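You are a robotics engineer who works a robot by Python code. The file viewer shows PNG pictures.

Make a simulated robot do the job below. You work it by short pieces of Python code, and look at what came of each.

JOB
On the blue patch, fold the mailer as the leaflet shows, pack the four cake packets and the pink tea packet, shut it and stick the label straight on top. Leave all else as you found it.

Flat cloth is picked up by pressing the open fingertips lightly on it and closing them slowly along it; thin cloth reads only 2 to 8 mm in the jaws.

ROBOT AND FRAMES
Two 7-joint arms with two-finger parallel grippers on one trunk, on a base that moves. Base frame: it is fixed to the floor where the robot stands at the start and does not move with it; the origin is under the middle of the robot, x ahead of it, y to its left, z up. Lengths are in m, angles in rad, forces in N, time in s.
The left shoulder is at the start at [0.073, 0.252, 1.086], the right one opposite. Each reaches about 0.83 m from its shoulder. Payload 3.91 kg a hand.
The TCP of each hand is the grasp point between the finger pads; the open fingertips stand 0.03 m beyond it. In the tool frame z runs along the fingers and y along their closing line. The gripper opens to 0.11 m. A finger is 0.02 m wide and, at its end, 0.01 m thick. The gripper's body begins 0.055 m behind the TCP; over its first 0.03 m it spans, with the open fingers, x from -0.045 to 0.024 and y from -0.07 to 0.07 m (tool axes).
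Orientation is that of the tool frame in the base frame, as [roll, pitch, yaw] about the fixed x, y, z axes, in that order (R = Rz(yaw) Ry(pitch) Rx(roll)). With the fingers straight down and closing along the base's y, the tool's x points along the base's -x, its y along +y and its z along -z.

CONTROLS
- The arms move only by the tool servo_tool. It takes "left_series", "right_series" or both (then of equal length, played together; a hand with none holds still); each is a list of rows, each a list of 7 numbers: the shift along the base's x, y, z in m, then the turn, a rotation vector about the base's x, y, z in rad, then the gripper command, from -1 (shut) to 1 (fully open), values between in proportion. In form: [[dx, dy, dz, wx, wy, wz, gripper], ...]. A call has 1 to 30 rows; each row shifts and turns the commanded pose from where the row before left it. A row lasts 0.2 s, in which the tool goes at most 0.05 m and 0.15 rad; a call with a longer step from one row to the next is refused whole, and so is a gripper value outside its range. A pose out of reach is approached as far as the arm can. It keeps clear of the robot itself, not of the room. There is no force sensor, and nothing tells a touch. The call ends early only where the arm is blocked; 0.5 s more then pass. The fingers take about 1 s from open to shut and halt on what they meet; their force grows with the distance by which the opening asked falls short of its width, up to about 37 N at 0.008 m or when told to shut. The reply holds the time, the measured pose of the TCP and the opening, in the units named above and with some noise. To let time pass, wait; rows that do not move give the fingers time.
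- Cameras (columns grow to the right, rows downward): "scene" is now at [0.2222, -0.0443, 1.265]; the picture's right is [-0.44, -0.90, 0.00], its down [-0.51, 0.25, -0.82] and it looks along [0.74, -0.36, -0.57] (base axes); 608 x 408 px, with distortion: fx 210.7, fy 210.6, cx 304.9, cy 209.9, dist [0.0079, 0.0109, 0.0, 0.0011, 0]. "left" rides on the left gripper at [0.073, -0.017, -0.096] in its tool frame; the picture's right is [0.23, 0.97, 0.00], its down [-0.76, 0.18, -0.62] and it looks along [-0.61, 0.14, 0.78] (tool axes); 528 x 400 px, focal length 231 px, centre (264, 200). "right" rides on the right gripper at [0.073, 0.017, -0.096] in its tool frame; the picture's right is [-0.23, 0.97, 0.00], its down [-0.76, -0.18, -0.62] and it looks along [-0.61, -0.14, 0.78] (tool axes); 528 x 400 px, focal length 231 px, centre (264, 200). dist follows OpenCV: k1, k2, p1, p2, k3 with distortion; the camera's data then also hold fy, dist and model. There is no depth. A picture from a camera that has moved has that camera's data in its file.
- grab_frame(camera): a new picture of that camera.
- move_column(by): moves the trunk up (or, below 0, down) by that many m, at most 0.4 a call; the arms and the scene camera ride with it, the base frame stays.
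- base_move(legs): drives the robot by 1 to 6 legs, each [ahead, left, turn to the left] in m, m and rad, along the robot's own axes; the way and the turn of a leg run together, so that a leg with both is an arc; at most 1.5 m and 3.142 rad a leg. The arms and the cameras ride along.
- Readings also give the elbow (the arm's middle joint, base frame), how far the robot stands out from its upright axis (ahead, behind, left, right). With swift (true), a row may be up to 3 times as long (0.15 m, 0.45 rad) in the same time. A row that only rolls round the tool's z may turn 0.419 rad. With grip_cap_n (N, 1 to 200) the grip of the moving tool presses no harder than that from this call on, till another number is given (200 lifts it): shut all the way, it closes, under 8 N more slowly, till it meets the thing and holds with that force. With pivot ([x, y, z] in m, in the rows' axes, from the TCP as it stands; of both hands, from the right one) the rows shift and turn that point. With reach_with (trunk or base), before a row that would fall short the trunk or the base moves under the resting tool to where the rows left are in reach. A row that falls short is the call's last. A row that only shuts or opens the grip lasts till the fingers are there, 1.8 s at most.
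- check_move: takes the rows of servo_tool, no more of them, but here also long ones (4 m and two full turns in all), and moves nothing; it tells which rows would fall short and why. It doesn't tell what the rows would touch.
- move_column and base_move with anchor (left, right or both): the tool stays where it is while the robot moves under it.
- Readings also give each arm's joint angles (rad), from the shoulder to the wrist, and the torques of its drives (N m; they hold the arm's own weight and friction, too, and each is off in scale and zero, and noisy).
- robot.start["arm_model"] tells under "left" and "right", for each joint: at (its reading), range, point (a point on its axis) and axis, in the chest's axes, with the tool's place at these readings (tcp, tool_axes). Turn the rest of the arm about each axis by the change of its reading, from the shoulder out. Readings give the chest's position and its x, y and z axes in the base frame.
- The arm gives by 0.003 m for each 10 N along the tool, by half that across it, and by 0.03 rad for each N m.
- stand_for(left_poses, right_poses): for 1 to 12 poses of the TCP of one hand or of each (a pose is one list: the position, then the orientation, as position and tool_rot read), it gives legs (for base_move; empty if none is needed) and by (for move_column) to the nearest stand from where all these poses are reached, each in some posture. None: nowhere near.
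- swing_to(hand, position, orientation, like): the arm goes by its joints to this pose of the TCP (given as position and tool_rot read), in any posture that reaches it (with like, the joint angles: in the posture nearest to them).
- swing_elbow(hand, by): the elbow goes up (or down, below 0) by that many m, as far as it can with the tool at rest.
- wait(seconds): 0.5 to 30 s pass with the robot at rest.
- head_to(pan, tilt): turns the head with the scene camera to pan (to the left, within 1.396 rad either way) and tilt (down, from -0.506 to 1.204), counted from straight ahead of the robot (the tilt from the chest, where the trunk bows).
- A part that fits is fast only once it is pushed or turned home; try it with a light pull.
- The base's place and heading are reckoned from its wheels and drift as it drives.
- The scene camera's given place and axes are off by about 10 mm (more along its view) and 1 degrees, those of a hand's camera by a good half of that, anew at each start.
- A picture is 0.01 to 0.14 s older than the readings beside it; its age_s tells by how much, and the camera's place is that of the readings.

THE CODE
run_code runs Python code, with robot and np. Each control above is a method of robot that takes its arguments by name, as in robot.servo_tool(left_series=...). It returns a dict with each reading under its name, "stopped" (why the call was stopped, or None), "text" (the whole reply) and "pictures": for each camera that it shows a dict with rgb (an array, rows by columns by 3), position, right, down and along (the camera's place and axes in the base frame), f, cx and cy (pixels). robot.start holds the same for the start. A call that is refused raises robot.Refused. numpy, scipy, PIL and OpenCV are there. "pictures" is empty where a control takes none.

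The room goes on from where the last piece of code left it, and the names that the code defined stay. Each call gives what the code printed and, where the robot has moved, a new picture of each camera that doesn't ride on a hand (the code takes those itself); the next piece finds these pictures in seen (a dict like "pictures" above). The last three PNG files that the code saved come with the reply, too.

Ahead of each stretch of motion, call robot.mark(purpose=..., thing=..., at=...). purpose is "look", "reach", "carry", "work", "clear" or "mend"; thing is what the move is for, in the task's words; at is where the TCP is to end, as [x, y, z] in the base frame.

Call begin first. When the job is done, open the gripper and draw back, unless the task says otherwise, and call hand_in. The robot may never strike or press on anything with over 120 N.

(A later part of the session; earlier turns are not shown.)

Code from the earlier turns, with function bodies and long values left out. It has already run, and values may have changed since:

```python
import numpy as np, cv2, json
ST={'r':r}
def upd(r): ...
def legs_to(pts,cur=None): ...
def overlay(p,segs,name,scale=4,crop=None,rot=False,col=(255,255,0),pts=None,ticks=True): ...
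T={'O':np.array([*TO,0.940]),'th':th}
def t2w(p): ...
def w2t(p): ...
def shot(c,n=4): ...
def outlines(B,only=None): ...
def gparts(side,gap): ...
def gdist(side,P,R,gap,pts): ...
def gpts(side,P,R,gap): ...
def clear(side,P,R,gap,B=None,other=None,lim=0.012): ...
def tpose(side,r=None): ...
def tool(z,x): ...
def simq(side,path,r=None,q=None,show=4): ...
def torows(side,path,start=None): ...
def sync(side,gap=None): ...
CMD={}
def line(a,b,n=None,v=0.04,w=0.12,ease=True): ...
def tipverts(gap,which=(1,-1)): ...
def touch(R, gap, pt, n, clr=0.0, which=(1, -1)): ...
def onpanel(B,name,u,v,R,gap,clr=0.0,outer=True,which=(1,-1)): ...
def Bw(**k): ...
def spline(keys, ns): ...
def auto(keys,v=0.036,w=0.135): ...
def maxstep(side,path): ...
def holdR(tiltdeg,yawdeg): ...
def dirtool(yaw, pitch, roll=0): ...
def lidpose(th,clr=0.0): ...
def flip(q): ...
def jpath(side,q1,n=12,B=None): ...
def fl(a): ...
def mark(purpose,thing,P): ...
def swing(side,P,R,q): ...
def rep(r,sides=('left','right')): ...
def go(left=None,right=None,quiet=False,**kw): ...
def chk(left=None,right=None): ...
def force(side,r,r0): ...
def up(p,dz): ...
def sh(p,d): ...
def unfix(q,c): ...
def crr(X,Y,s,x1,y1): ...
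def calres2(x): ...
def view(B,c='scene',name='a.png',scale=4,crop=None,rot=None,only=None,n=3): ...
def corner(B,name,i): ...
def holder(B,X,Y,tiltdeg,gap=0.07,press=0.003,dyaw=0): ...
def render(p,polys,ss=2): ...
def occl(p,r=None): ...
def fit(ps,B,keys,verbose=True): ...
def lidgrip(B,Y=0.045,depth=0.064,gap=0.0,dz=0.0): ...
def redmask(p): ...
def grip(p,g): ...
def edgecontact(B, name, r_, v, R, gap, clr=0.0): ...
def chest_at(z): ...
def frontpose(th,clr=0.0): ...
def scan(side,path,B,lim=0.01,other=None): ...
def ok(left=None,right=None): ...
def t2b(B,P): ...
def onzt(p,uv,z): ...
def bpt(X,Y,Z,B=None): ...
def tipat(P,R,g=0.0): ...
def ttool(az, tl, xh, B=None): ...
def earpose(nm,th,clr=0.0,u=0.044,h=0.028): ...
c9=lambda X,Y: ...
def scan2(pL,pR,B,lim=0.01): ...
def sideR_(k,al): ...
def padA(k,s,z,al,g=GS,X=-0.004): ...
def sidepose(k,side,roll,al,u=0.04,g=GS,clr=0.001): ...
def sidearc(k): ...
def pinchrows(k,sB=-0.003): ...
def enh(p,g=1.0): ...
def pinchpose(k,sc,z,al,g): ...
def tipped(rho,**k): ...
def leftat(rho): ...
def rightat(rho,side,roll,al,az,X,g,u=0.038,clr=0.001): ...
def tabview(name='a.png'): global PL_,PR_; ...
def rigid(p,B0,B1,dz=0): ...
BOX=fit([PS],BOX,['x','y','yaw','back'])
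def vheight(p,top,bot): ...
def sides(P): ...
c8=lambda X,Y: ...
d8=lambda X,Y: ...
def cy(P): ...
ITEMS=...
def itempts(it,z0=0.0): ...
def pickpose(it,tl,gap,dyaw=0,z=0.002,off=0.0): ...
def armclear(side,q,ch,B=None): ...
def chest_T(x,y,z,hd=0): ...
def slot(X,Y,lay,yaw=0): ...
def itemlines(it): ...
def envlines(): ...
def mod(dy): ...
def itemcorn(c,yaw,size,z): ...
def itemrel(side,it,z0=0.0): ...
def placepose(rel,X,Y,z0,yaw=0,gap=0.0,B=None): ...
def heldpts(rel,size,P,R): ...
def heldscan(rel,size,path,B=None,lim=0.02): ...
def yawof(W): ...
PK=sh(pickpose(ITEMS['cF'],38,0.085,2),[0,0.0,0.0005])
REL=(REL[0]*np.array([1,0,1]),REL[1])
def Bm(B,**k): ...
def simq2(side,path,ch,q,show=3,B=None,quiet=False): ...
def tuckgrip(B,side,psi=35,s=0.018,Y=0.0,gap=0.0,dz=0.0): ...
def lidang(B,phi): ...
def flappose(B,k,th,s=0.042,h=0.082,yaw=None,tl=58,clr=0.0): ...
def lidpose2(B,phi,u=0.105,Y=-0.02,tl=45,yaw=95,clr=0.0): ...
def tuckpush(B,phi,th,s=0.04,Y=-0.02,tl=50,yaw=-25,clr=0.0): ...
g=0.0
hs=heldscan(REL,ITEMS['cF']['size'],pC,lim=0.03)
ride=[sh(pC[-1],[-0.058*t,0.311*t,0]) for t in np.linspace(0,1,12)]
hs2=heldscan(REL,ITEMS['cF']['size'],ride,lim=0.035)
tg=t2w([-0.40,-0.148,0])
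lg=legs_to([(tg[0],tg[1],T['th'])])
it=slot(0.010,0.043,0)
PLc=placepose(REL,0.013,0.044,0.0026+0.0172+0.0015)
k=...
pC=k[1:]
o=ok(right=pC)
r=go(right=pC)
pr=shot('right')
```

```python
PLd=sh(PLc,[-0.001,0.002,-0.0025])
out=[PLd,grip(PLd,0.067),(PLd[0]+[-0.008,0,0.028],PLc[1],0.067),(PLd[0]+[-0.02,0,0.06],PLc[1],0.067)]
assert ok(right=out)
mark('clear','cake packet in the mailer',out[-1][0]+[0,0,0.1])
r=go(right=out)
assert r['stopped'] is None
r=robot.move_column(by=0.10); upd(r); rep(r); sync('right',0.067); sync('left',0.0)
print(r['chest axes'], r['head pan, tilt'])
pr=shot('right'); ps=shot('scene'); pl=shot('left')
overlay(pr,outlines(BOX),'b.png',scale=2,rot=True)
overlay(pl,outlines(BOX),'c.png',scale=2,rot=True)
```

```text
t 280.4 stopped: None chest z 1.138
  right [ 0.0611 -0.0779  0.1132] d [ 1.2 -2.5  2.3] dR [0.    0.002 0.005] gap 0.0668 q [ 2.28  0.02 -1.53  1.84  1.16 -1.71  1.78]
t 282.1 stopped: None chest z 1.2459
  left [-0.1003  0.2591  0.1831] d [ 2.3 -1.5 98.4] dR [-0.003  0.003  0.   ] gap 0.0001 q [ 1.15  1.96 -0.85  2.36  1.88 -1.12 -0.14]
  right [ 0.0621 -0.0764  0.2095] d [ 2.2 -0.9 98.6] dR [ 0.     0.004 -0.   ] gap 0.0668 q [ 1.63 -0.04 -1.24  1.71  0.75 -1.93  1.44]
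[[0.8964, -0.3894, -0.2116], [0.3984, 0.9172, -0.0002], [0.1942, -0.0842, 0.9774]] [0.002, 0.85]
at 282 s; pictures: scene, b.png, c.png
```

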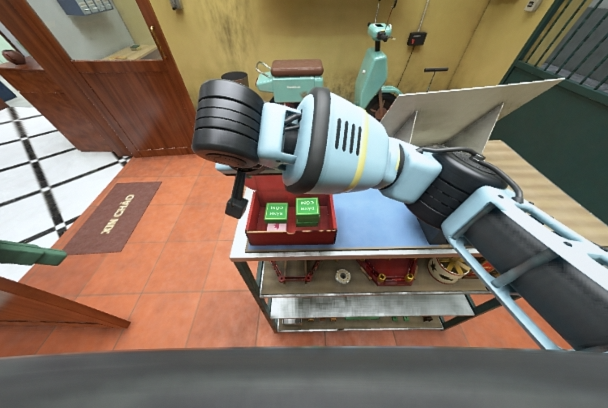

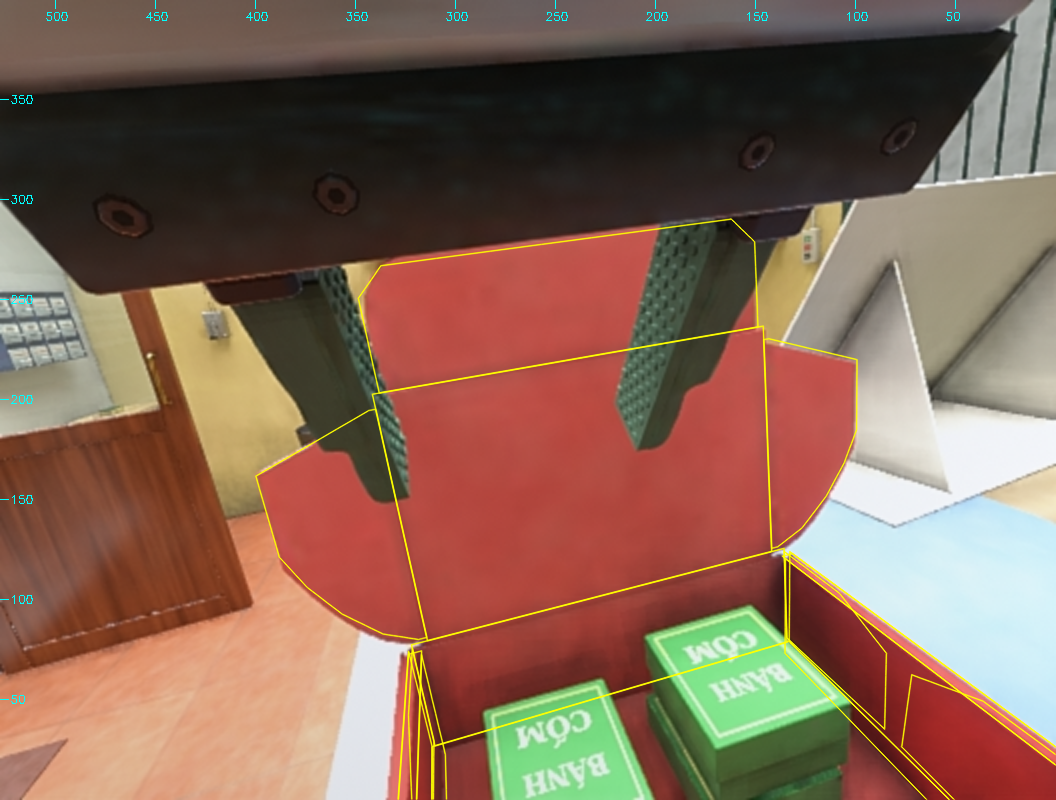

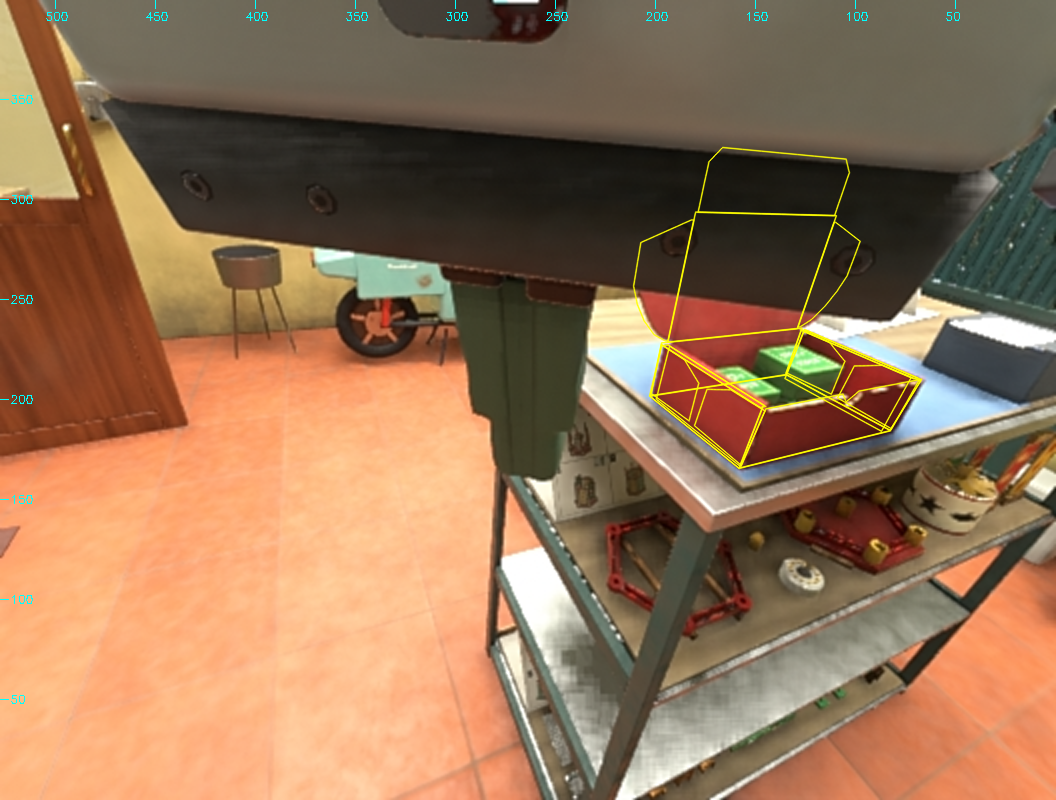

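```python
def wallgrip(B,X=-0.022,tl=28,gap=0.0,z=0.047,Y=0.1043):
    R=holdR(tl,B['yaw']); return (tipat(bpt(X,Y,z,B),R) if False else bpt(X,Y,z,B)-0.0303*R[:,2],R,gap)
wg=wallgrip(BOX,gap=0.032); print(wg[0],clear('left',wg[0],wg[1],0.032,BOX,None,0.02))
B1=Bm(BOX,x=BOX['x']+0.012,y=BOX['y']-0.025)
tg0=tuckgrip(B1,'right',35,0.018,-0.015,0.04)
hov=(tg0[0]-0.056*tg0[1][:,2],tg0[1],0.04)
print(hov[0],clear('right',hov[0],hov[1],0.04,BOX,None,0.03),'|',clear('right',hov[0],hov[1],0.04,B1,None,0.03))
kR=[CMD['right'],(np.array([0.065,-0.13,0.255]),holdR(36,25),0.06),(np.array([0.11,-0.195,0.292]),holdR(35,65),0.045),hov]
pR=auto(kR,v=0.036,w=0.135)
kL=[CMD['left'],(np.array([-0.04,0.15,0.175]),holdR(25,-18),0.02),(np.array([0.02,0.025,0.155]),holdR(28,-3),0.032),sh(wg,[-0.008,0.0,0.045])]
pL=auto(kL,v=0.03,w=0.135)
print(len(pL),len(pR))
n=max(len(pL),len(pR)); pL2=pL+[pL[-1]]*(n-len(pL)); pR2=pR+[pR[-1]]*(n-len(pR))
print(scan2(pL2,pR2,BOX,0.025)); print(ok(left=pL2+line(pL2[-1],wg,2),right=pR2+[pR2[-1]]*2))
simq('left',pL+line(pL[-1],wg,2),show=2); simq('right',pR,show=3)
```

```text
[ 0.0484 -0.0168  0.075 ] tip/earFL:14.3 finger/earFL:16.2 tip/sideL:12.8 finger/sideL:14.2 tip/stripL:12.7 finger/stripL:14.1 tip/innerL:12.7 finger/innerL:14.1
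[ 0.1741 -0.2118  0.2816] tip/tuck:9.2 | tip/tuck:20.5
12 14
(np.float64(0.031), np.float64(0.061), 14) (np.float64(0.02), np.float64(0.116), 14)
9 L  R tip/tuck:22.6
10 L  R tip/tuck:14.9
11 L  R tip/tuck:12.1
12 L  R tip/tuck:17.6
13 L  R tip/tuck:9.2
([(array([-0.0886,  0.2384,  0.1823]), array([[-0.7864,  0.5265,  0.3232],
       [ 0.4859,  0.8502, -0.2026],
       [-0.3815, -0.0023, -0.9244]]), np.float64(0.004)), (array([-0.0764,  0.2172,  0.181 ]), array([[-0.81  ,  0.4745,  0.3445],
       [ 0.4363,  0.8803, -0.1865],
       [-0.3918, -0.0007, -0.9201]]), np.float64(0.008)), (array([-0.0642,  0.1954,  0.1793]), array([[-0.8306,  0.4208,  0.3648],
       [ 0.3854,  0.9072, -0.169 ],
       [-0.4021,  0.0002, -0.9156]]), np.float64(0.012)), (array([-0.0521,  0.173 ,  0.1772]), array([[-0.8479,  0.3656,  0.384 ],
       [ 0.3332,  0.9308, -0.1504],
       [-0.4124,  0.0004, -0.911 ]]), np.float64(0.016)), (array([-0.04 ,  0.15 ,  0.175]), array([[-0.8619,  0.309 ,  0.4019],
       [ 0.2801,  0.9511, -0.1306],
       [-0.4226,  0.    , -0.9063]]), np.float64(0.02)), (array([-0.0278,  0.1257,  0.1726]), array([[-0.871 ,  0.2588,  0.4176],
       [ 0.2339,  0.9659, -0.1109],
       [-0.4321,  0.0011, -0.9018]]), np.float64(0.0224)), (array([-0.0154,  0.1   ,  0.1697]), array([[-0.8775,  0.2079,  0.4322],
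       [ 0.1873,  0.9781, -0.0903],
       [-0.4415,  0.0016, -0.8973]]), np.float64(0.024800000000000003)), (array([-0.0032,  0.074 ,  0.1661]), array([[-0.8815,  0.1564,  0.4456],
       [ 0.1404,  0.9877, -0.0691],
       [-0.4509,  0.0016, -0.8926]]), np.float64(0.027200000000000002)), (array([0.0087, 0.0487, 0.1613]), array([[-0.8829,  0.1045,  0.4578],
       [ 0.0933,  0.9945, -0.0471],
       [-0.4602,  0.0011, -0.8878]]), np.float64(0.0296)), (array([0.02 , 0.025, 0.155]), array([[-0.8817,  0.0523,  0.4688],
       [ 0.0462,  0.9986, -0.0246],
       [-0.4695,  0.    , -0.8829]]), np.float64(0.032)), (array([0.0305, 0.0034, 0.141 ]), array([[-0.8825,  0.0314,  0.4692],
       [ 0.0277,  0.9995, -0.0147],
       [-0.4695,  0.    , -0.8829]]), np.float64(0.032)), (array([ 0.0404, -0.0168,  0.12  ]), array([[-0.8829,  0.0105,  0.4694],
       [ 0.0092,  0.9999, -0.0049],
       [-0.4695,  0.    , -0.8829]]), np.float64(0.032)), (array([ 0.0404, -0.0168,  0.12  ]), array([[-0.8829,  0.0105,  0.4694],
       [ 0.0092,  0.9999, -0.0049],
       [-0.4695,  0.    , -0.8829]]), np.float64(0.032)), (array([ 0.0404, -0.0168,  0.12  ]), array([[-0.8829,  0.0105,  0.4694],
       [ 0.0092,  0.9999, -0.0049],
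       [-0.4695,  0.    , -0.8829]]), np.float64(0.032))], [(array([ 0.0621, -0.0903,  0.2219]), array([[-0.7914, -0.1017,  0.6027],
       [-0.0818,  0.9948,  0.0605],
       [-0.6057, -0.0014, -0.7957]]), np.float64(0.06525)), (array([ 0.0628, -0.1042,  0.2345]), array([[-0.7818, -0.2117,  0.5865],
       [-0.1705,  0.9773,  0.1256],
       [-0.5998, -0.0018, -0.8002]]), np.float64(0.0635)), (array([ 0.0637, -0.1175,  0.2457]), array([[-0.7623, -0.3192,  0.563 ],
       [-0.2576,  0.9477,  0.1885],
       [-0.5937, -0.0013, -0.8047]]), np.float64(0.06175)), (array([ 0.065, -0.13 ,  0.255]), array([[-0.7332, -0.4226,  0.5327],
       [-0.3419,  0.9063,  0.2484],
       [-0.5878,  0.    , -0.809 ]]), np.float64(0.06)), (array([ 0.0678, -0.1424,  0.2635]), array([[-0.6897, -0.525 ,  0.4987],
       [-0.426 ,  0.8511,  0.3068],
       [-0.5855, -0.0009, -0.8107]]), np.float64(0.057499999999999996)), (array([ 0.0732, -0.155 ,  0.2719]), array([[-0.6368, -0.6202,  0.4581],
       [-0.5045,  0.7844,  0.3608],
       [-0.5831, -0.0014, -0.8124]]), np.float64(0.055)), (array([ 0.0807, -0.1672,  0.2797]), array([[-0.575 , -0.7071,  0.4115],
       [-0.5763,  0.7071,  0.4097],
       [-0.5807, -0.0015, -0.8141]]), np.float64(0.0525)), (array([ 0.0896, -0.1783,  0.2861]), array([[-0.5054, -0.7844,  0.3595],
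       [-0.6404,  0.6202,  0.4529],
       [-0.5783, -0.0014, -0.8158]]), np.float64(0.049999999999999996)), (array([ 0.0996, -0.1878,  0.2904]), array([[-0.4288, -0.8511,  0.3029],
       [-0.6961,  0.525 ,  0.4898],
       [-0.5759, -0.0009, -0.8175]]), np.float64(0.0475)), (array([ 0.11 , -0.195,  0.292]), array([[-0.3462, -0.9063,  0.2424],
       [-0.7424,  0.4226,  0.5198],
       [-0.5736,  0.    , -0.8192]]), np.float64(0.045)), (array([ 0.1223, -0.2006,  0.2915]), array([[-0.2716, -0.946 ,  0.1769],
       [-0.7739,  0.3239,  0.5442],
       [-0.5721,  0.0108, -0.8201]]), np.float64(0.04375)), (array([ 0.1376, -0.2056,  0.2899]), array([[-0.194 , -0.9749,  0.1092],
       [-0.7973,  0.2215,  0.5614],
       [-0.5715,  0.0218, -0.8203]]), np.float64(0.042499999999999996)), (array([ 0.1551, -0.2094,  0.2867]), array([[-0.1144, -0.9926,  0.0401],
       [-0.8124,  0.1167,  0.5714],
       [-0.5718,  0.0328, -0.8197]]), np.float64(0.04125)), (array([ 0.1741, -0.2118,  0.2816]), array([[-0.0336, -0.999 , -0.0297],
       [-0.8188,  0.0105,  0.5739],
       [-0.573 ,  0.0436, -0.8184]]), np.float64(0.04))])
True
0 [ 1.12  1.89 -0.79  2.4   1.79 -1.13  0.04] err 0.0 0.0 elb [-0.42  0.42  0.36]
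2 [ 1.11  1.65 -0.7   2.44  1.59 -1.28  0.42] err 0.0 0.0 elb [-0.36  0.43  0.32]
4 [ 1.18  1.36 -0.72  2.46  1.4  -1.5   0.73] err 0.0 0.0 elb [-0.28  0.42  0.27]
6 [ 1.27  1.09 -0.82  2.44  1.24 -1.69  0.97] err 0.0 0.0 elb [-0.21  0.38  0.23]
8 [ 1.33  0.85 -0.93  2.36  1.08 -1.82  1.16] err 0.0 0.0 elb [-0.15  0.33  0.21]
10 [ 1.34  0.68 -1.03  2.26  0.94 -1.87  1.27] err 0.0 0.0 elb [-0.11  0.29  0.19]
12 [ 1.28  0.62 -1.12  2.18  0.81 -1.8   1.28] err 0.0 0.0 elb [-0.11  0.27  0.17]
13 [ 1.25  0.63 -1.15  2.16  0.76 -1.75  1.27] err 0.0 0.0 elb [-0.12  0.27  0.16]
0 [ 1.64  0.03 -1.2   1.78  0.8  -1.89  1.34] err 0.0 0.0 elb [-0.05 -0.39  0.26]
3 [ 1.64  0.21 -1.07  1.89  0.99 -1.76  0.99] err 0.0 0.0 elb [-0.05 -0.45  0.26]
6 [ 1.63  0.34 -0.95  1.85  1.21 -1.64  0.54] err 0.0 0.0 elb [-0.06 -0.49  0.26]
9 [ 1.62  0.37 -0.86  1.65  1.42 -1.61  0.02] err 0.0 0.0 elb [-0.06 -0.51  0.26]
12 [ 1.65  0.29 -0.83  1.26  1.57 -1.69 -0.51] err 0.0 0.0 elb [-0.05 -0.48  0.28]
13 [ 1.69  0.23 -0.84  1.07  1.59 -1.73 -0.71] err 0.0 0.0 elb [-0.05 -0.46  0.29]
at 282 s; pictures: scene
```

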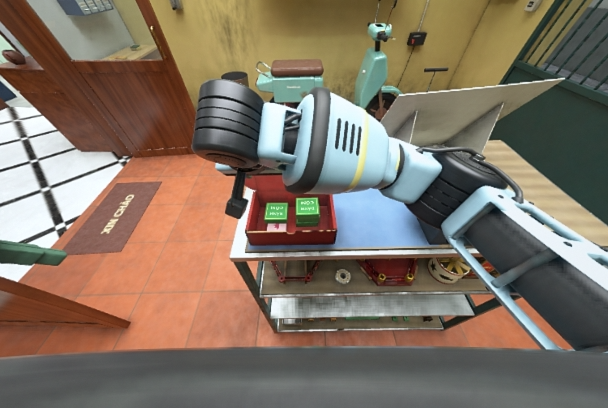

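```python
hov=(tg0[0]-0.062*tg0[1][:,2]+[0,0,0.002],tg0[1],0.04)
kR=[CMD['right'],(np.array([0.065,-0.13,0.258]),holdR(36,25),0.06),(np.array([0.11,-0.196,0.298]),holdR(35,65),0.045),hov]
pR=auto(kR,v=0.036,w=0.135)
kL=[CMD['left'],(np.array([-0.04,0.15,0.175]),holdR(25,-18),0.02),(np.array([0.02,0.025,0.155]),holdR(28,-3),0.032),sh(wg,[-0.008,0.0,0.04])]
pL=auto(kL,v=0.025,w=0.135)
print(len(pL),len(pR))
pL2,pR2=scan2(pL,pR,BOX,0.02)
assert ok(left=pL2,right=pR2)
mark('reach','mailer: left wall to steady it, tuck flap to fold it',hov[0])
r=go(left=pL2,right=pR2,grip_cap_n=200)
pr=shot('right'); ps=shot('scene'); pl=shot('left')
overlay(pr,outlines(BOX),'b.png',scale=2,rot=True)
overlay(pl,outlines(BOX),'c.png',scale=2,rot=True)
overlay(ps,outlines(BOX),'a.png',scale=5,crop=(200,110,400,270))
```

```text
15 14
(np.float64(0.025), np.float64(0.051), 15) (np.float64(0.02), np.float64(0.116), 15)
11 L  R tip/tuck:18.5
13 L  R tip/tuck:14.2
14 L  R tip/tuck:14.2
t 285.7 stopped: None chest z 1.2455
  left [ 0.0403 -0.016   0.1144] d [-0.1  0.9 -0.6] dR [-0.001  0.001  0.002] gap 0.0321 q [ 1.37  0.64 -1.16  2.2   0.89 -1.8   1.33]
  right [ 0.1739 -0.2163  0.291 ] d [-0.3 -1.   2.5] dR [ 0.008  0.004 -0.   ] gap 0.0396 q [ 1.75  0.27 -0.94  1.06  1.7  -1.68 -0.72]
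at 286 s; pictures: scene, b.png, c.png, a.png
```

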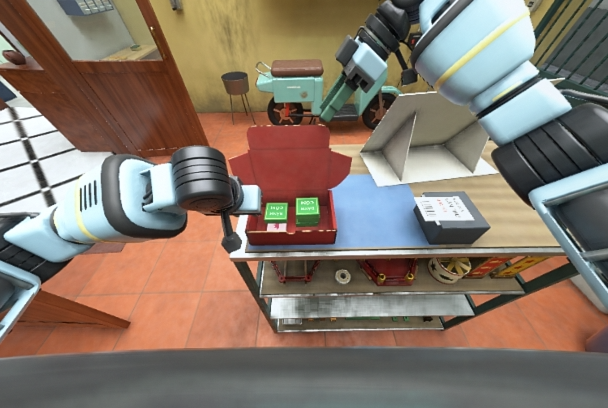

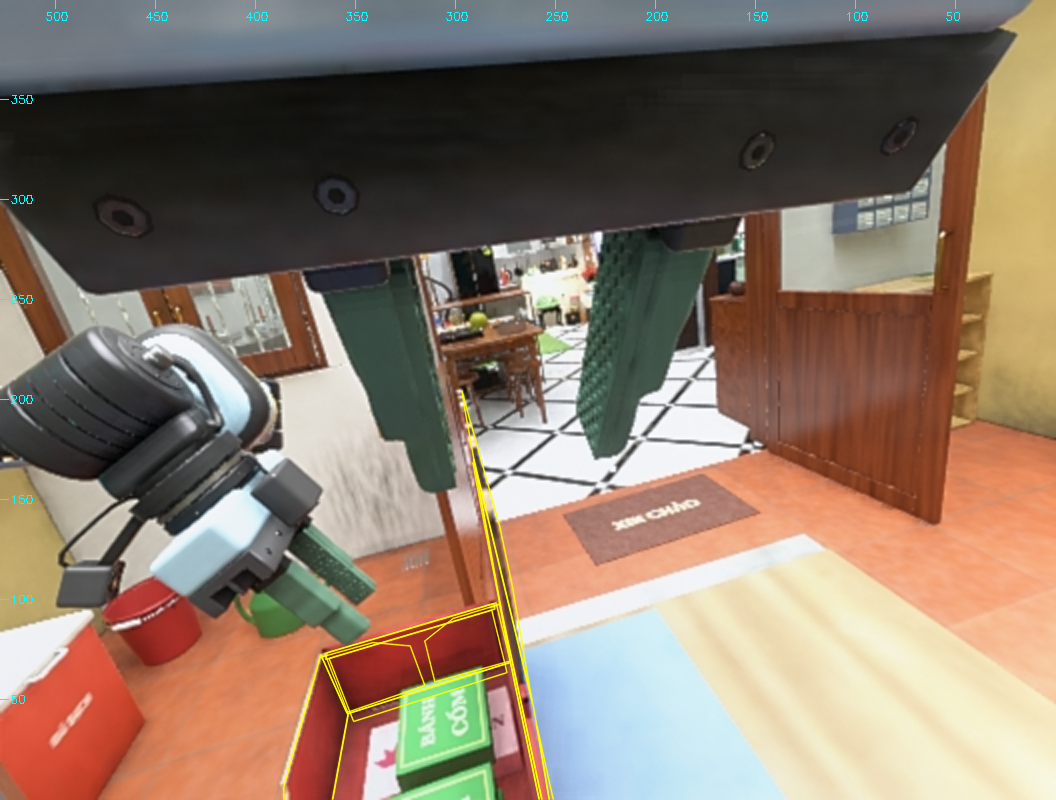

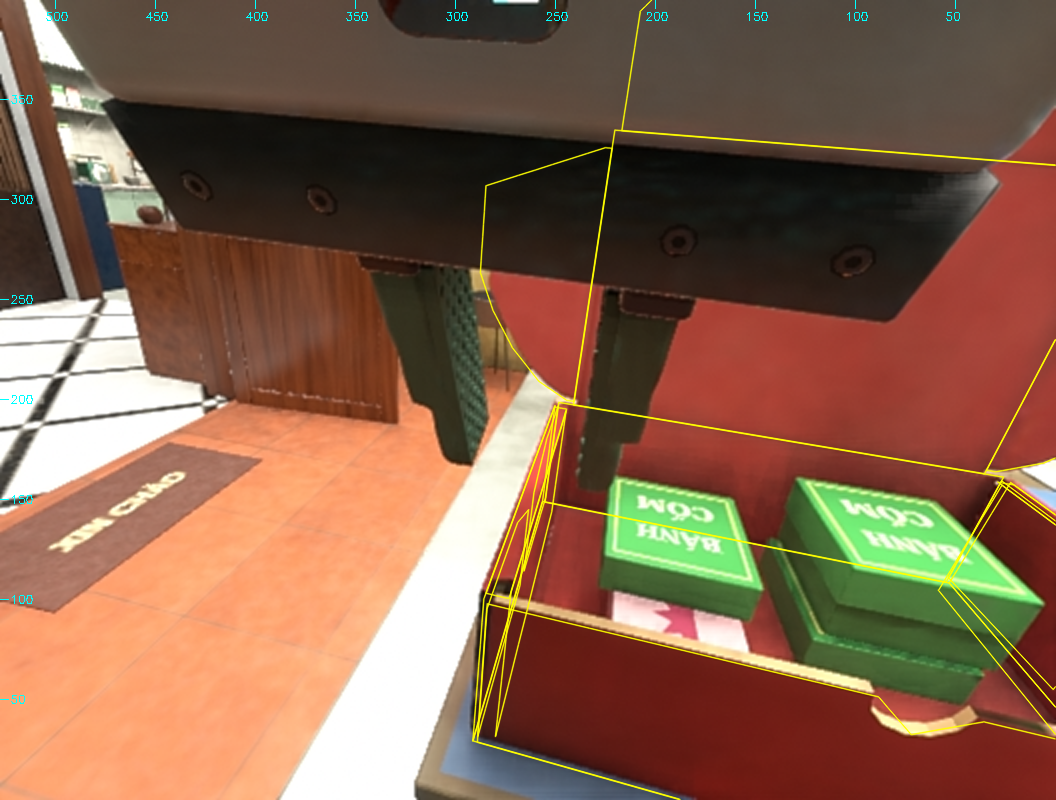

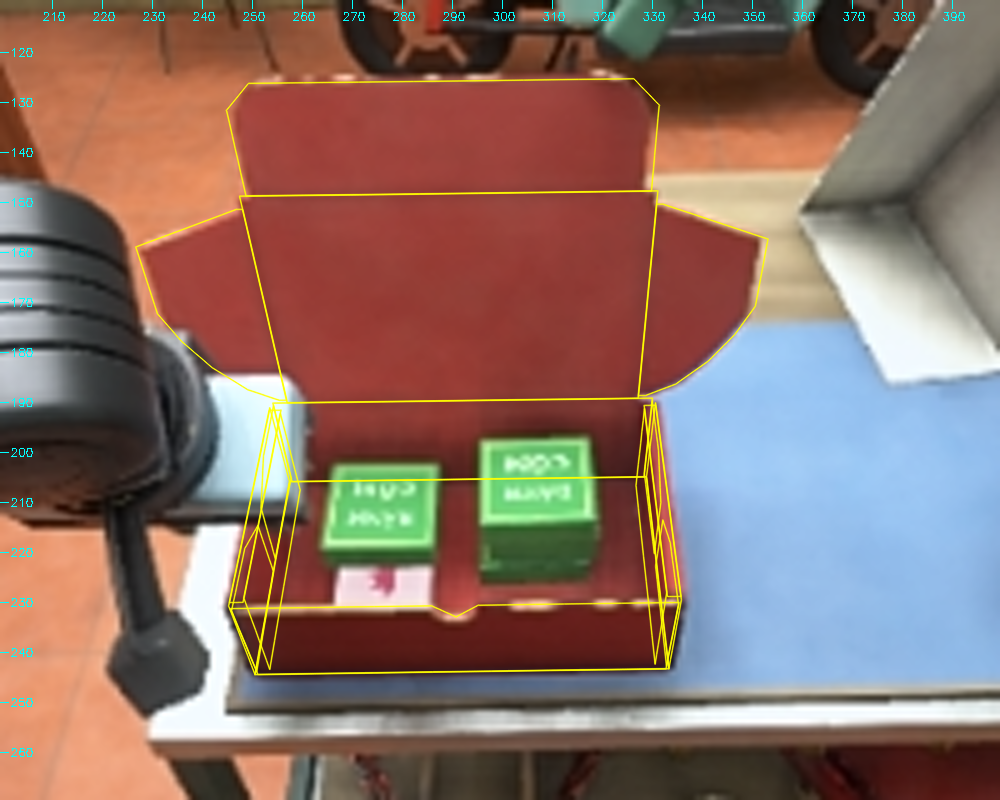

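```python
B1=Bm(BOX,x=BOX['x']+0.012,y=BOX['y']-0.025,yaw=0.0)
wg=wallgrip(BOX,gap=0.032); w1=wallgrip(B1,gap=0.0)
dn=[sh(wg,[-0.003,0,0.018]),wg,grip(wg,0.0)]
sl=line(grip(wg,0.0),w1,4)
assert ok(left=dn+sl)
mark('reach','mailer: left wall',wg[0])
r=go(left=dn)
assert 0.005<r['left_finger_gap']<0.012
mark('work','mailer: slide it well onto the blue patch and hold it',w1[0])
r=go(left=sl)
pr=shot('right'); ps=shot('scene'); pl=shot('left')
overlay(pr,outlines(B1),'b.png',scale=2,rot=True)
overlay(pl,outlines(B1),'c.png',scale=2,rot=True)
overlay(ps,outlines(B1),'a.png',scale=5,crop=(200,110,400,270))
```

```text
t 287.2 stopped: None chest z 1.2455
  left [ 0.0461 -0.0158  0.0764] d [-2.3  1.   1.4] dR [0.001 0.001 0.001] gap 0.0084 q [ 1.31  0.65 -1.21  2.17  0.8  -1.72  1.31]
t 288.5 stopped: None chest z 1.2457
  left [ 0.058  -0.0418  0.0778] d [-1.3  0.4  2.8] dR [0.002 0.004 0.002] gap 0.0084 q [ 1.34  0.56 -1.24  2.09  0.79 -1.73  1.33]
at 288 s; pictures: scene, b.png, c.png, a.png
```

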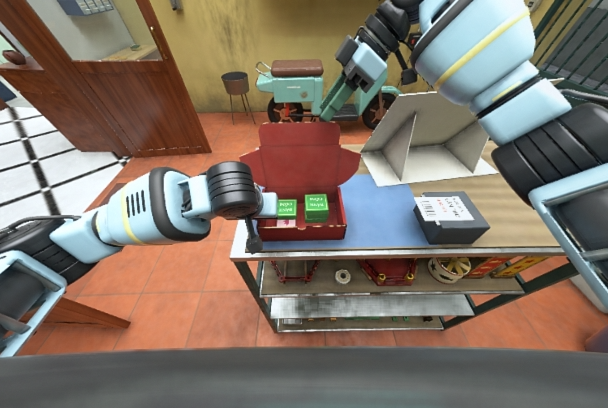

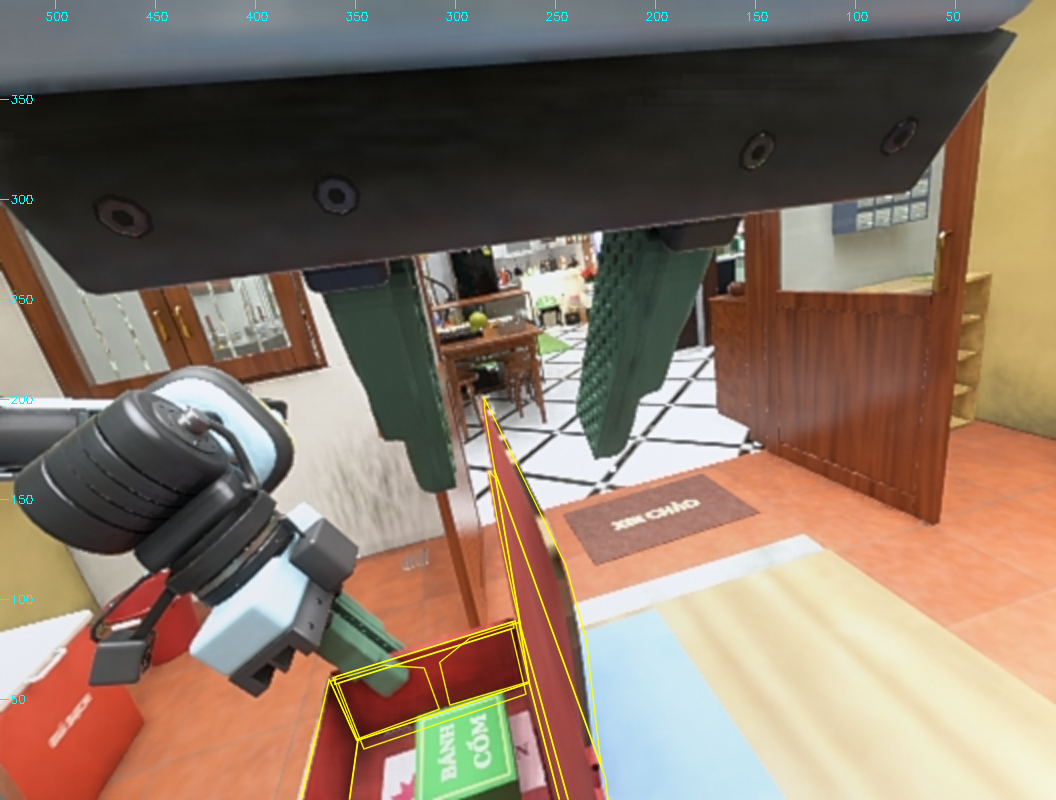

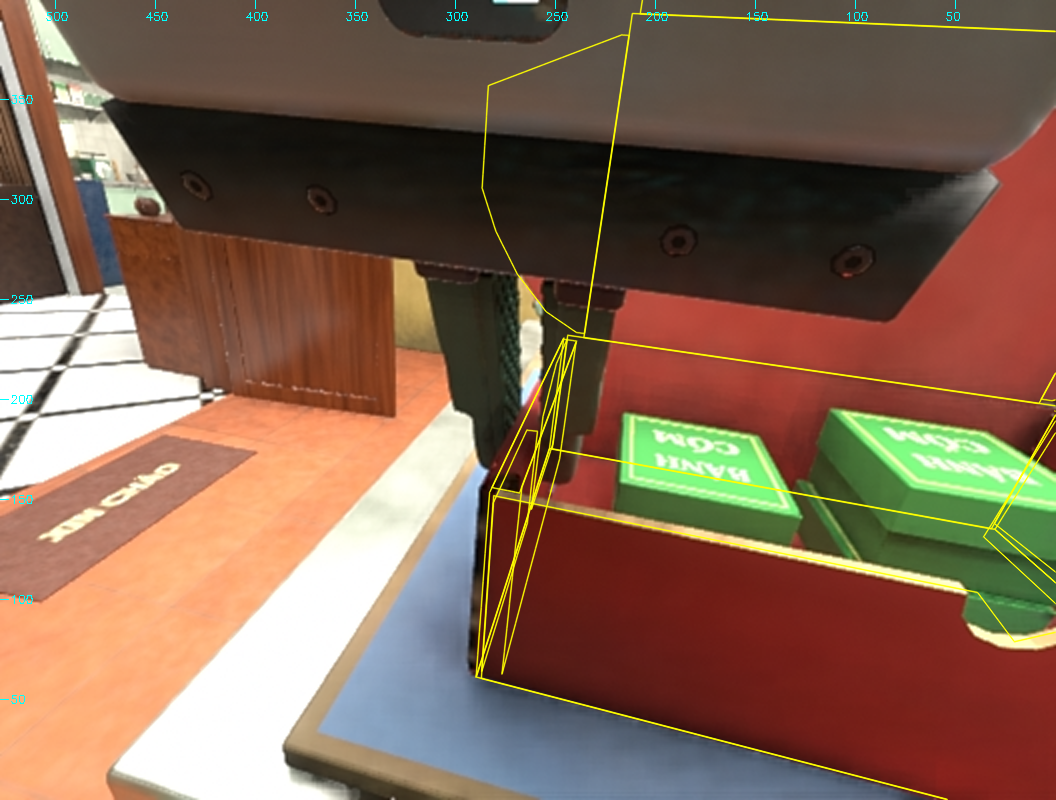

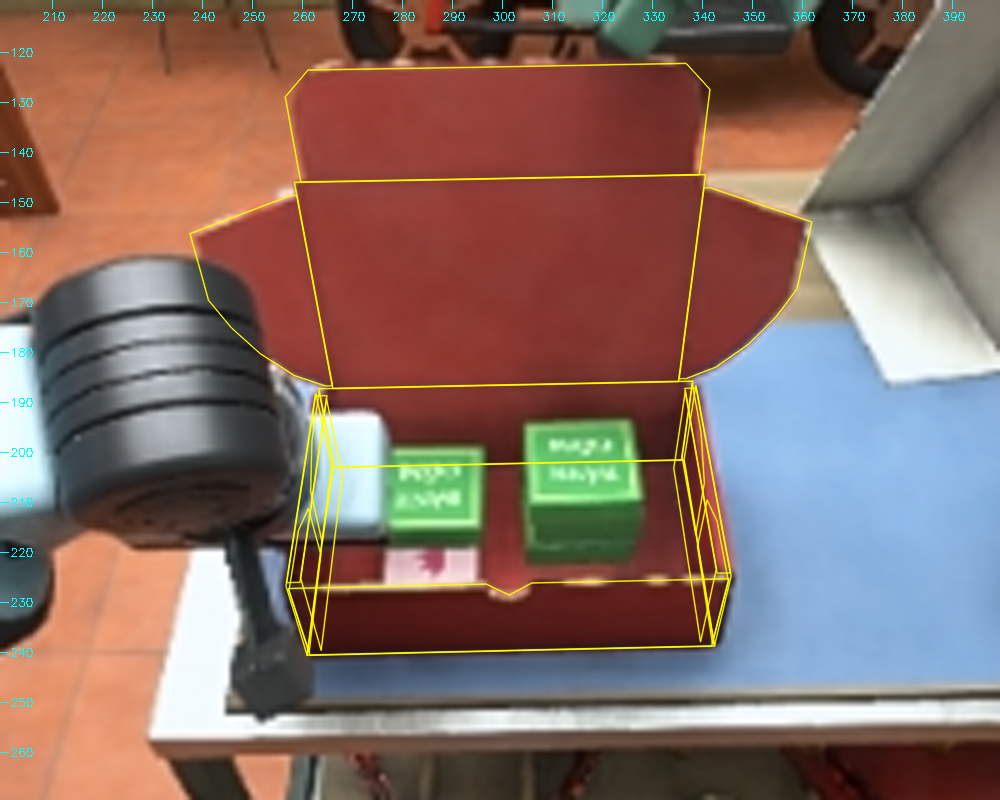

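```python
BOX=Bm(B1,x=B1['x']-0.0005)
sync('right',0.04)
tg0=tuckgrip(BOX,'right',35,0.019,-0.015,0.036)
dn=line(CMD['right'],tg0,3)+[grip(tg0,0.0)]
wL=up(CMD['left'],-0.002)
assert ok(right=dn)
mark('reach','mailer: tuck flap',tg0[0])
r=go(right=dn,left=[wL]*len(dn))
pr=shot('right'); ps=shot('scene')
overlay(pr,outlines(BOX),'b.png',scale=2,rot=True)
overlay(ps,outlines(BOX),'a.png',scale=5,crop=(200,90,400,250))
```

```text
t 290.1 stopped: None chest z 1.2457
  left [ 0.0582 -0.0426  0.0749] d [-1.  -0.4  1.9] dR [-0.002  0.001 -0.001] gap 0.0084 q [ 1.33  0.56 -1.24  2.09  0.78 -1.73  1.34]
  right [ 0.174  -0.1809  0.2379] d [ 1.7 -2.   1.1] dR [-0.001 -0.006  0.003] gap 0.0018 q [ 1.66  0.22 -0.97  1.09  1.64 -1.59 -0.73]
at 290 s; pictures: scene, b.png, a.png
```

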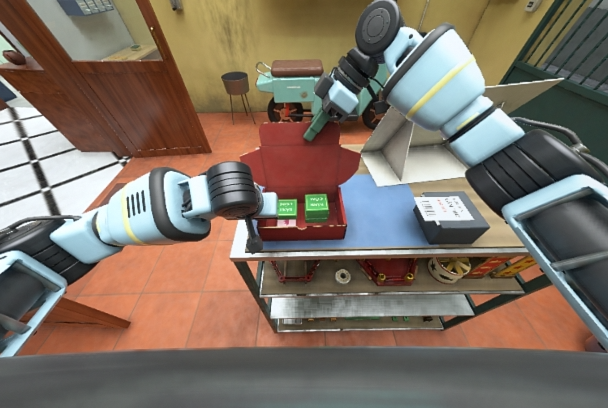

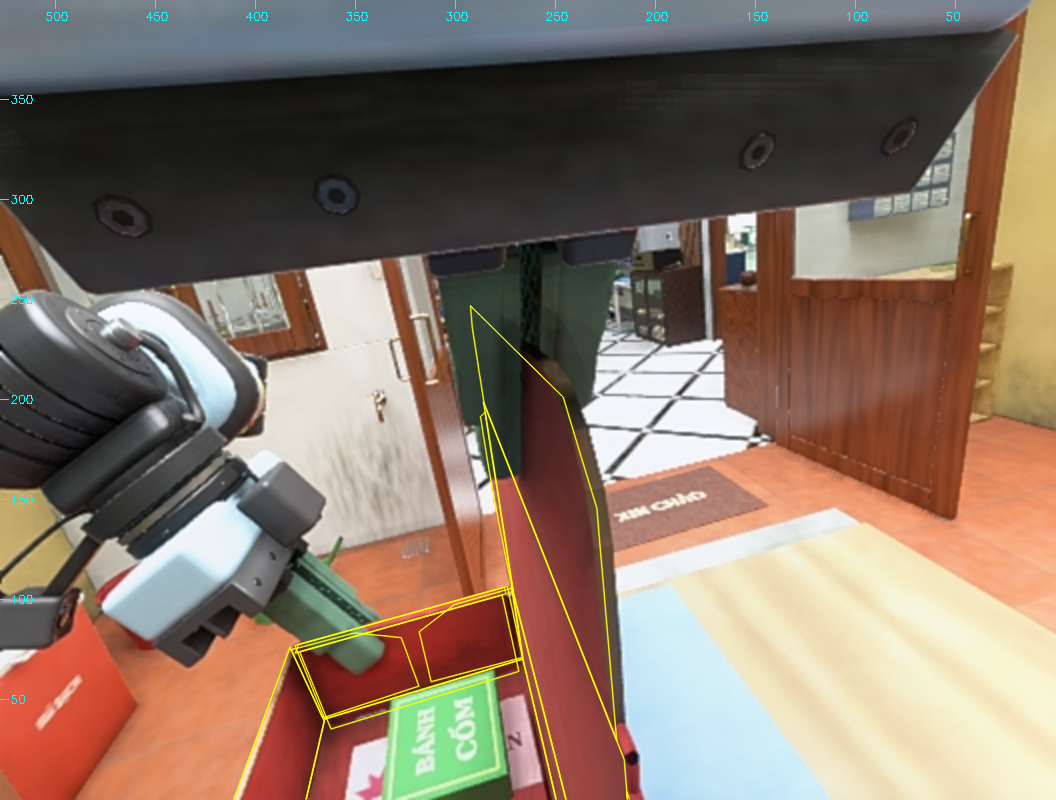

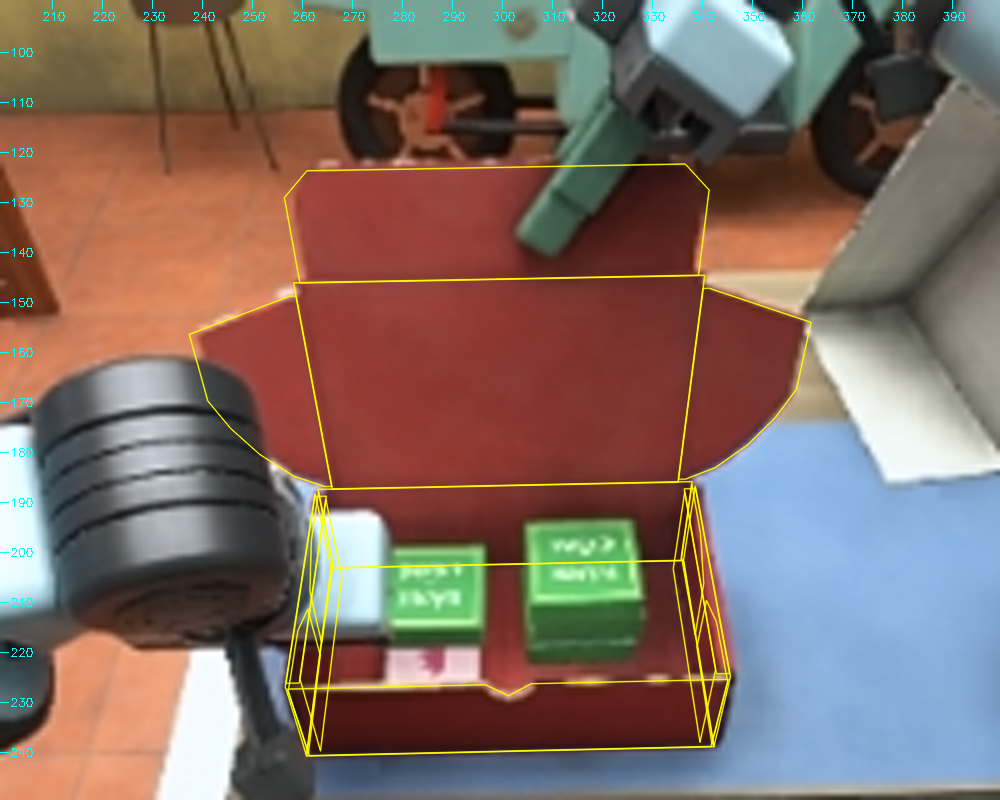

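```python
def tarc(ths,B=None,side='right',Y=-0.015):
    B=B or BOX
    return [sh(tuckgrip(Bm(B,tuck=th),side,35,0.020,Y,0.0),[0,0,-0.001*max(0,1-th/30)]) for th in ths]
ths=np.r_[4,np.linspace(11,95,12),99]
arc=tarc(ths)
print(maxstep('right',arc))
for th,p in list(zip(ths,arc))[::3]+[(ths[-1],arc[-1])]: print(round(th),clear('right',p[0],p[1],0.0025,Bm(BOX,tuck=th),CMD['left'],0.03))
assert ok(right=arc)
simq('right',arc,show=4)
r0=ST['r']
mark('work','mailer: fold the tuck flap in',arc[-1][0])
r=go(right=arc)
pr=shot('right'); ps=shot('scene'); pl=shot('left')
b=Bm(BOX,tuck=99)
overlay(pr,outlines(b),'b.png',scale=2,rot=True)
overlay(pl,outlines(b),'c.png',scale=2,rot=True)
overlay(ps,outlines(b),'a.png',scale=5,crop=(200,90,400,250))
```

```text
(np.float64(0.006), np.float64(0.133), 14)
4 tip/lid:13.7 tip/tuck:1.2 finger/tuck:1.2 body/tuck:18.8
26 tip/lid:14.5 tip/tuck:1.2 finger/tuck:1.2 body/tuck:19.6
49 tip/lid:14.6 tip/tuck:1.2 finger/tuck:1.2 body/tuck:19.7
72 tip/lid:14.6 tip/tuck:1.2 finger/tuck:1.2 body/tuck:19.7
95 tip/lid:13.6 tip/tuck:1.2 finger/tuck:1.2 body/tuck:19.7
99 tip/lid:12.7 tip/tuck:1.2 finger/tuck:1.2 body/tuck:19.7
0 [ 1.64  0.25 -0.97  1.18  1.6  -1.55 -0.7 ] err 0.0 0.0 elb [-0.05 -0.47  0.27]
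4 [ 1.52  0.45 -1.01  1.71  1.22 -1.25 -0.62] err 0.0 0.0 elb [-0.08 -0.53  0.23]
8 [ 1.32  0.55 -1.06  2.02  0.6  -1.   -0.56] err 0.0 0.0 elb [-0.11 -0.56  0.18]
12 [ 1.    0.54 -1.01  2.05 -0.16 -0.66 -0.56] err 0.0 0.0 elb [-0.16 -0.55  0.1 ]
13 [ 0.94  0.52 -0.99  2.02 -0.27 -0.59 -0.55] err 0.0 0.0 elb [-0.17 -0.55  0.08]
t 293.3 stopped: None chest z 1.2438
  right [ 0.1256 -0.1792  0.1886] d [-0.3 -0.3  0.7] dR [-0.002 -0.004  0.005] gap 0.0018 q [ 0.99  0.55 -1.04  2.03 -0.3  -0.6  -0.48]
at 293 s; pictures: scene, b.png, c.png, a.png
```

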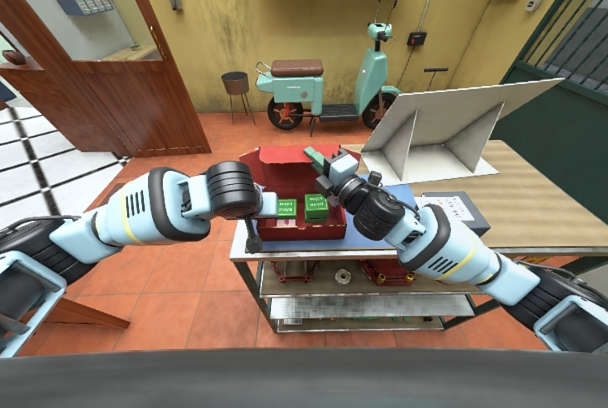

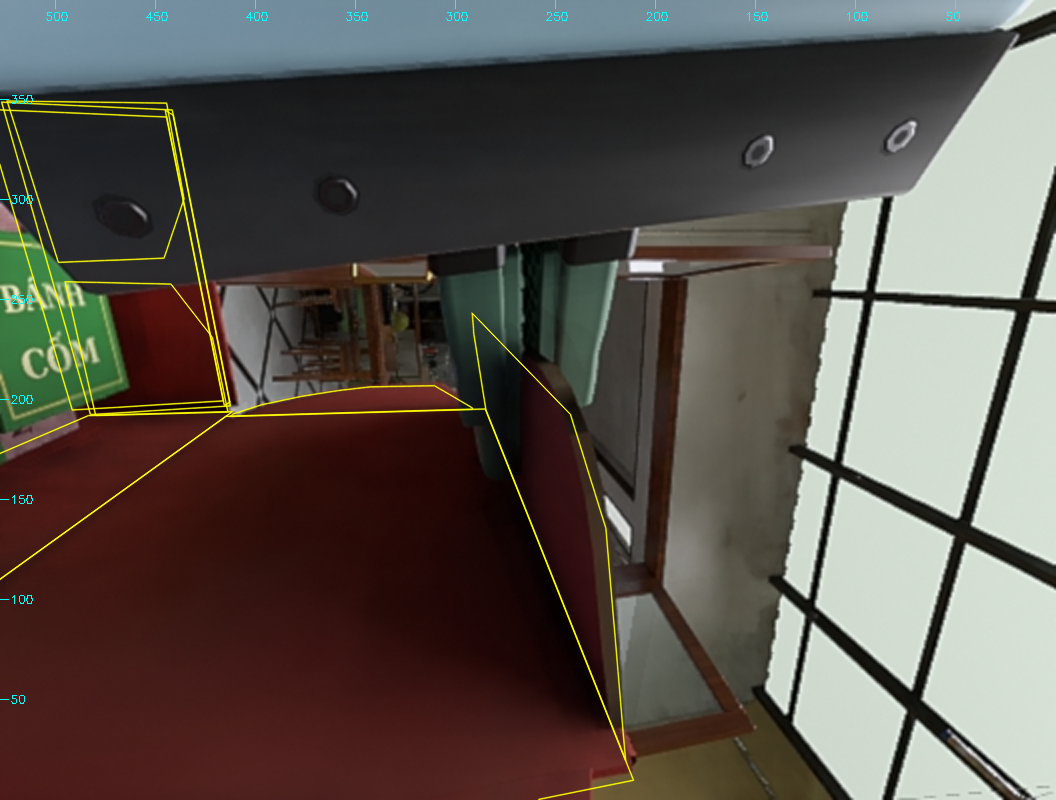

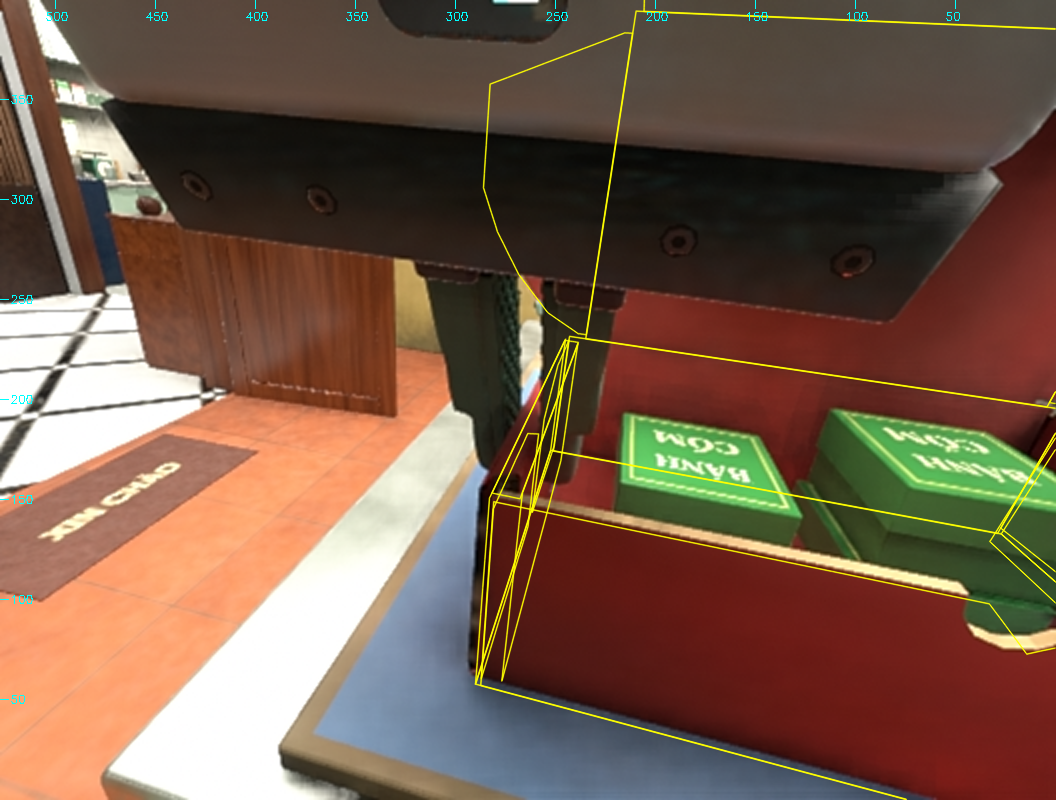

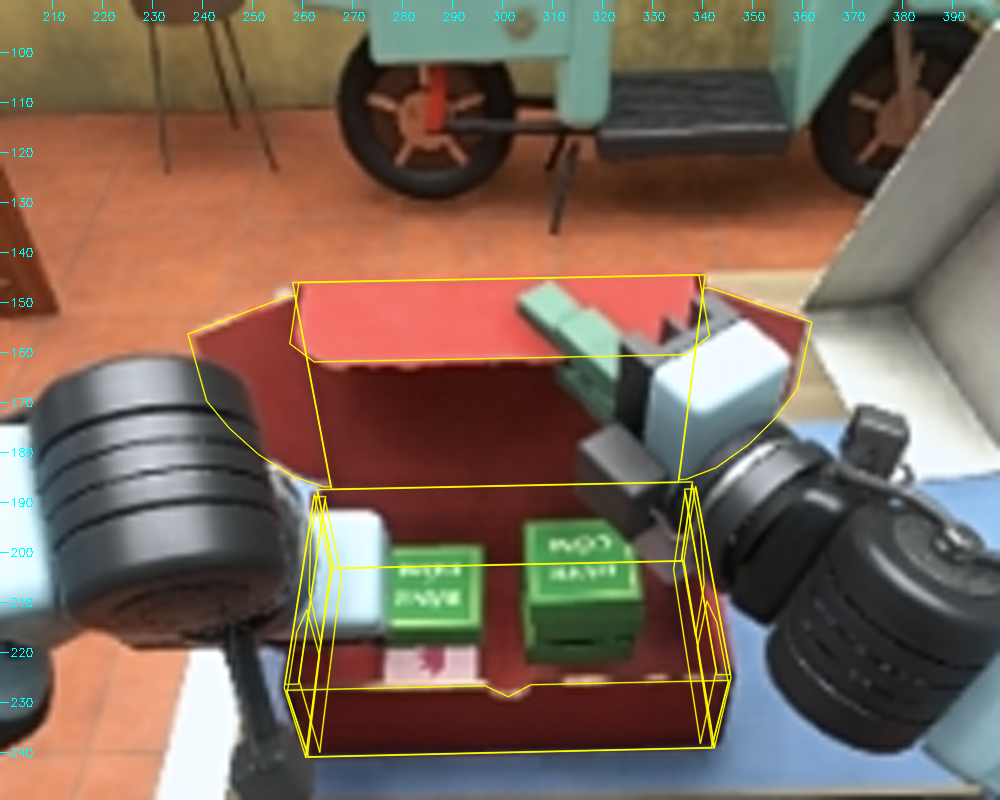

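```python
back=tarc([92,84,76,68,60,53])
B2=Bm(BOX,tuck=53); hR=back[-1]
w=CMD['left']; wo=grip(w,0.026)
f0=flappose(B2,'L',0,clr=0.006)
kL=[wo,sh(wo,[-0.006,0.002,0.036]),(np.array([0.065,0.005,0.15]),holdR(38,-28),0.012),(np.array([0.125,0.058,0.18]),holdR(52,-64),0.0),(np.array([0.183,0.045,0.176]),holdR(58,-82),0.0),f0]
pL=auto(kL,v=0.036,w=0.135)
print(len(pL)); scan('left',pL,B2,0.02,other=hR)
LL=[w]*5+[wo]+pL; RR=back+[hR]*len(pL)
print(len(LL),len(RR),ok(left=LL,right=RR))
ths=[0,12,26,42,58,74,90,104,118,130,140]
fa=[flappose(B2,'L',th) for th in ths]
print(maxstep('left',[]) if False else '')
simq('left',pL+fa,show=3)
for th,p in zip(ths,fa): print(th,clear('left',p[0],p[1],0.0,Bm(B2,dustL=th),hR,0.02))
```

```text
15
left (np.float64(0.031), np.float64(0.135), 15) [(0, 'tip/earFL:11.9 tip/sideL:10.4 tip/stripL:9.1 tip/innerL:9.1'), (1, 'tip/sideL:18.7 tip/stripL:16.5 tip/innerL:16.5'), (12, 'tip/dustL:13.1'), (13, 'tip/dustL:10.3'), (14, 'tip/dustL:4.2 finger/dustL:3.2')]
21 21 True

0 [ 1.36  0.56 -1.21  2.11  0.82 -1.77  1.34] err 0.0 0.0 elb [-0.1   0.25  0.18]
3 [ 1.4   0.7  -1.14  2.21  0.9  -1.62  1.09] err 0.0 0.0 elb [-0.11  0.29  0.2 ]
6 [ 1.36  0.95 -1.04  2.2   1.1  -1.24  0.58] err 0.0 0.0 elb [-0.17  0.35  0.22]
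9 [ 1.29  1.03 -0.91  1.94  1.57 -1.02 -0.19] err 0.0 0.0 elb [-0.19  0.37  0.22]
12 [ 1.31  0.79 -0.83  1.46  1.9  -1.22 -0.85] err 0.0 0.0 elb [-0.14  0.32  0.2 ]
15 [ 1.3   0.69 -0.84  1.38  1.92 -1.24 -0.96] err 0.0 0.0 elb [-0.12  0.29  0.19]
18 [ 1.22  0.82 -0.84  1.65  1.84 -1.07 -0.73] err 0.0 0.0 elb [-0.15  0.33  0.18]
21 [ 1.19  0.87 -0.89  1.92  1.52 -0.89 -0.27] err 0.0 0.0 elb [-0.17  0.34  0.18]
24 [ 1.18  0.78 -0.91  2.02  1.1  -0.92  0.18] err 0.0 0.0 elb [-0.15  0.32  0.17]
25 [ 1.18  0.75 -0.91  2.03  1.01 -0.95  0.27] err 0.0 0.0 elb [-0.15  0.31  0.16]
0 tip/dustL:-1.7 finger/dustL:4.1
12 tip/dustL:0.5 finger/dustL:5.6
26 tip/dustL:0.1 finger/dustL:7.9
42 tip/dustL:0.3 finger/dustL:11.2
58 tip/dustL:0.3 finger/dustL:14.8
74 tip/dustL:0.8 finger/dustL:18.2
90 tip/dustL:0.6
104 tip/dustL:1.0
118 tip/dustL:1.1
130 tip/dustL:0.8
140 tip/dustL:0.7
at 293 s; pictures: scene
```

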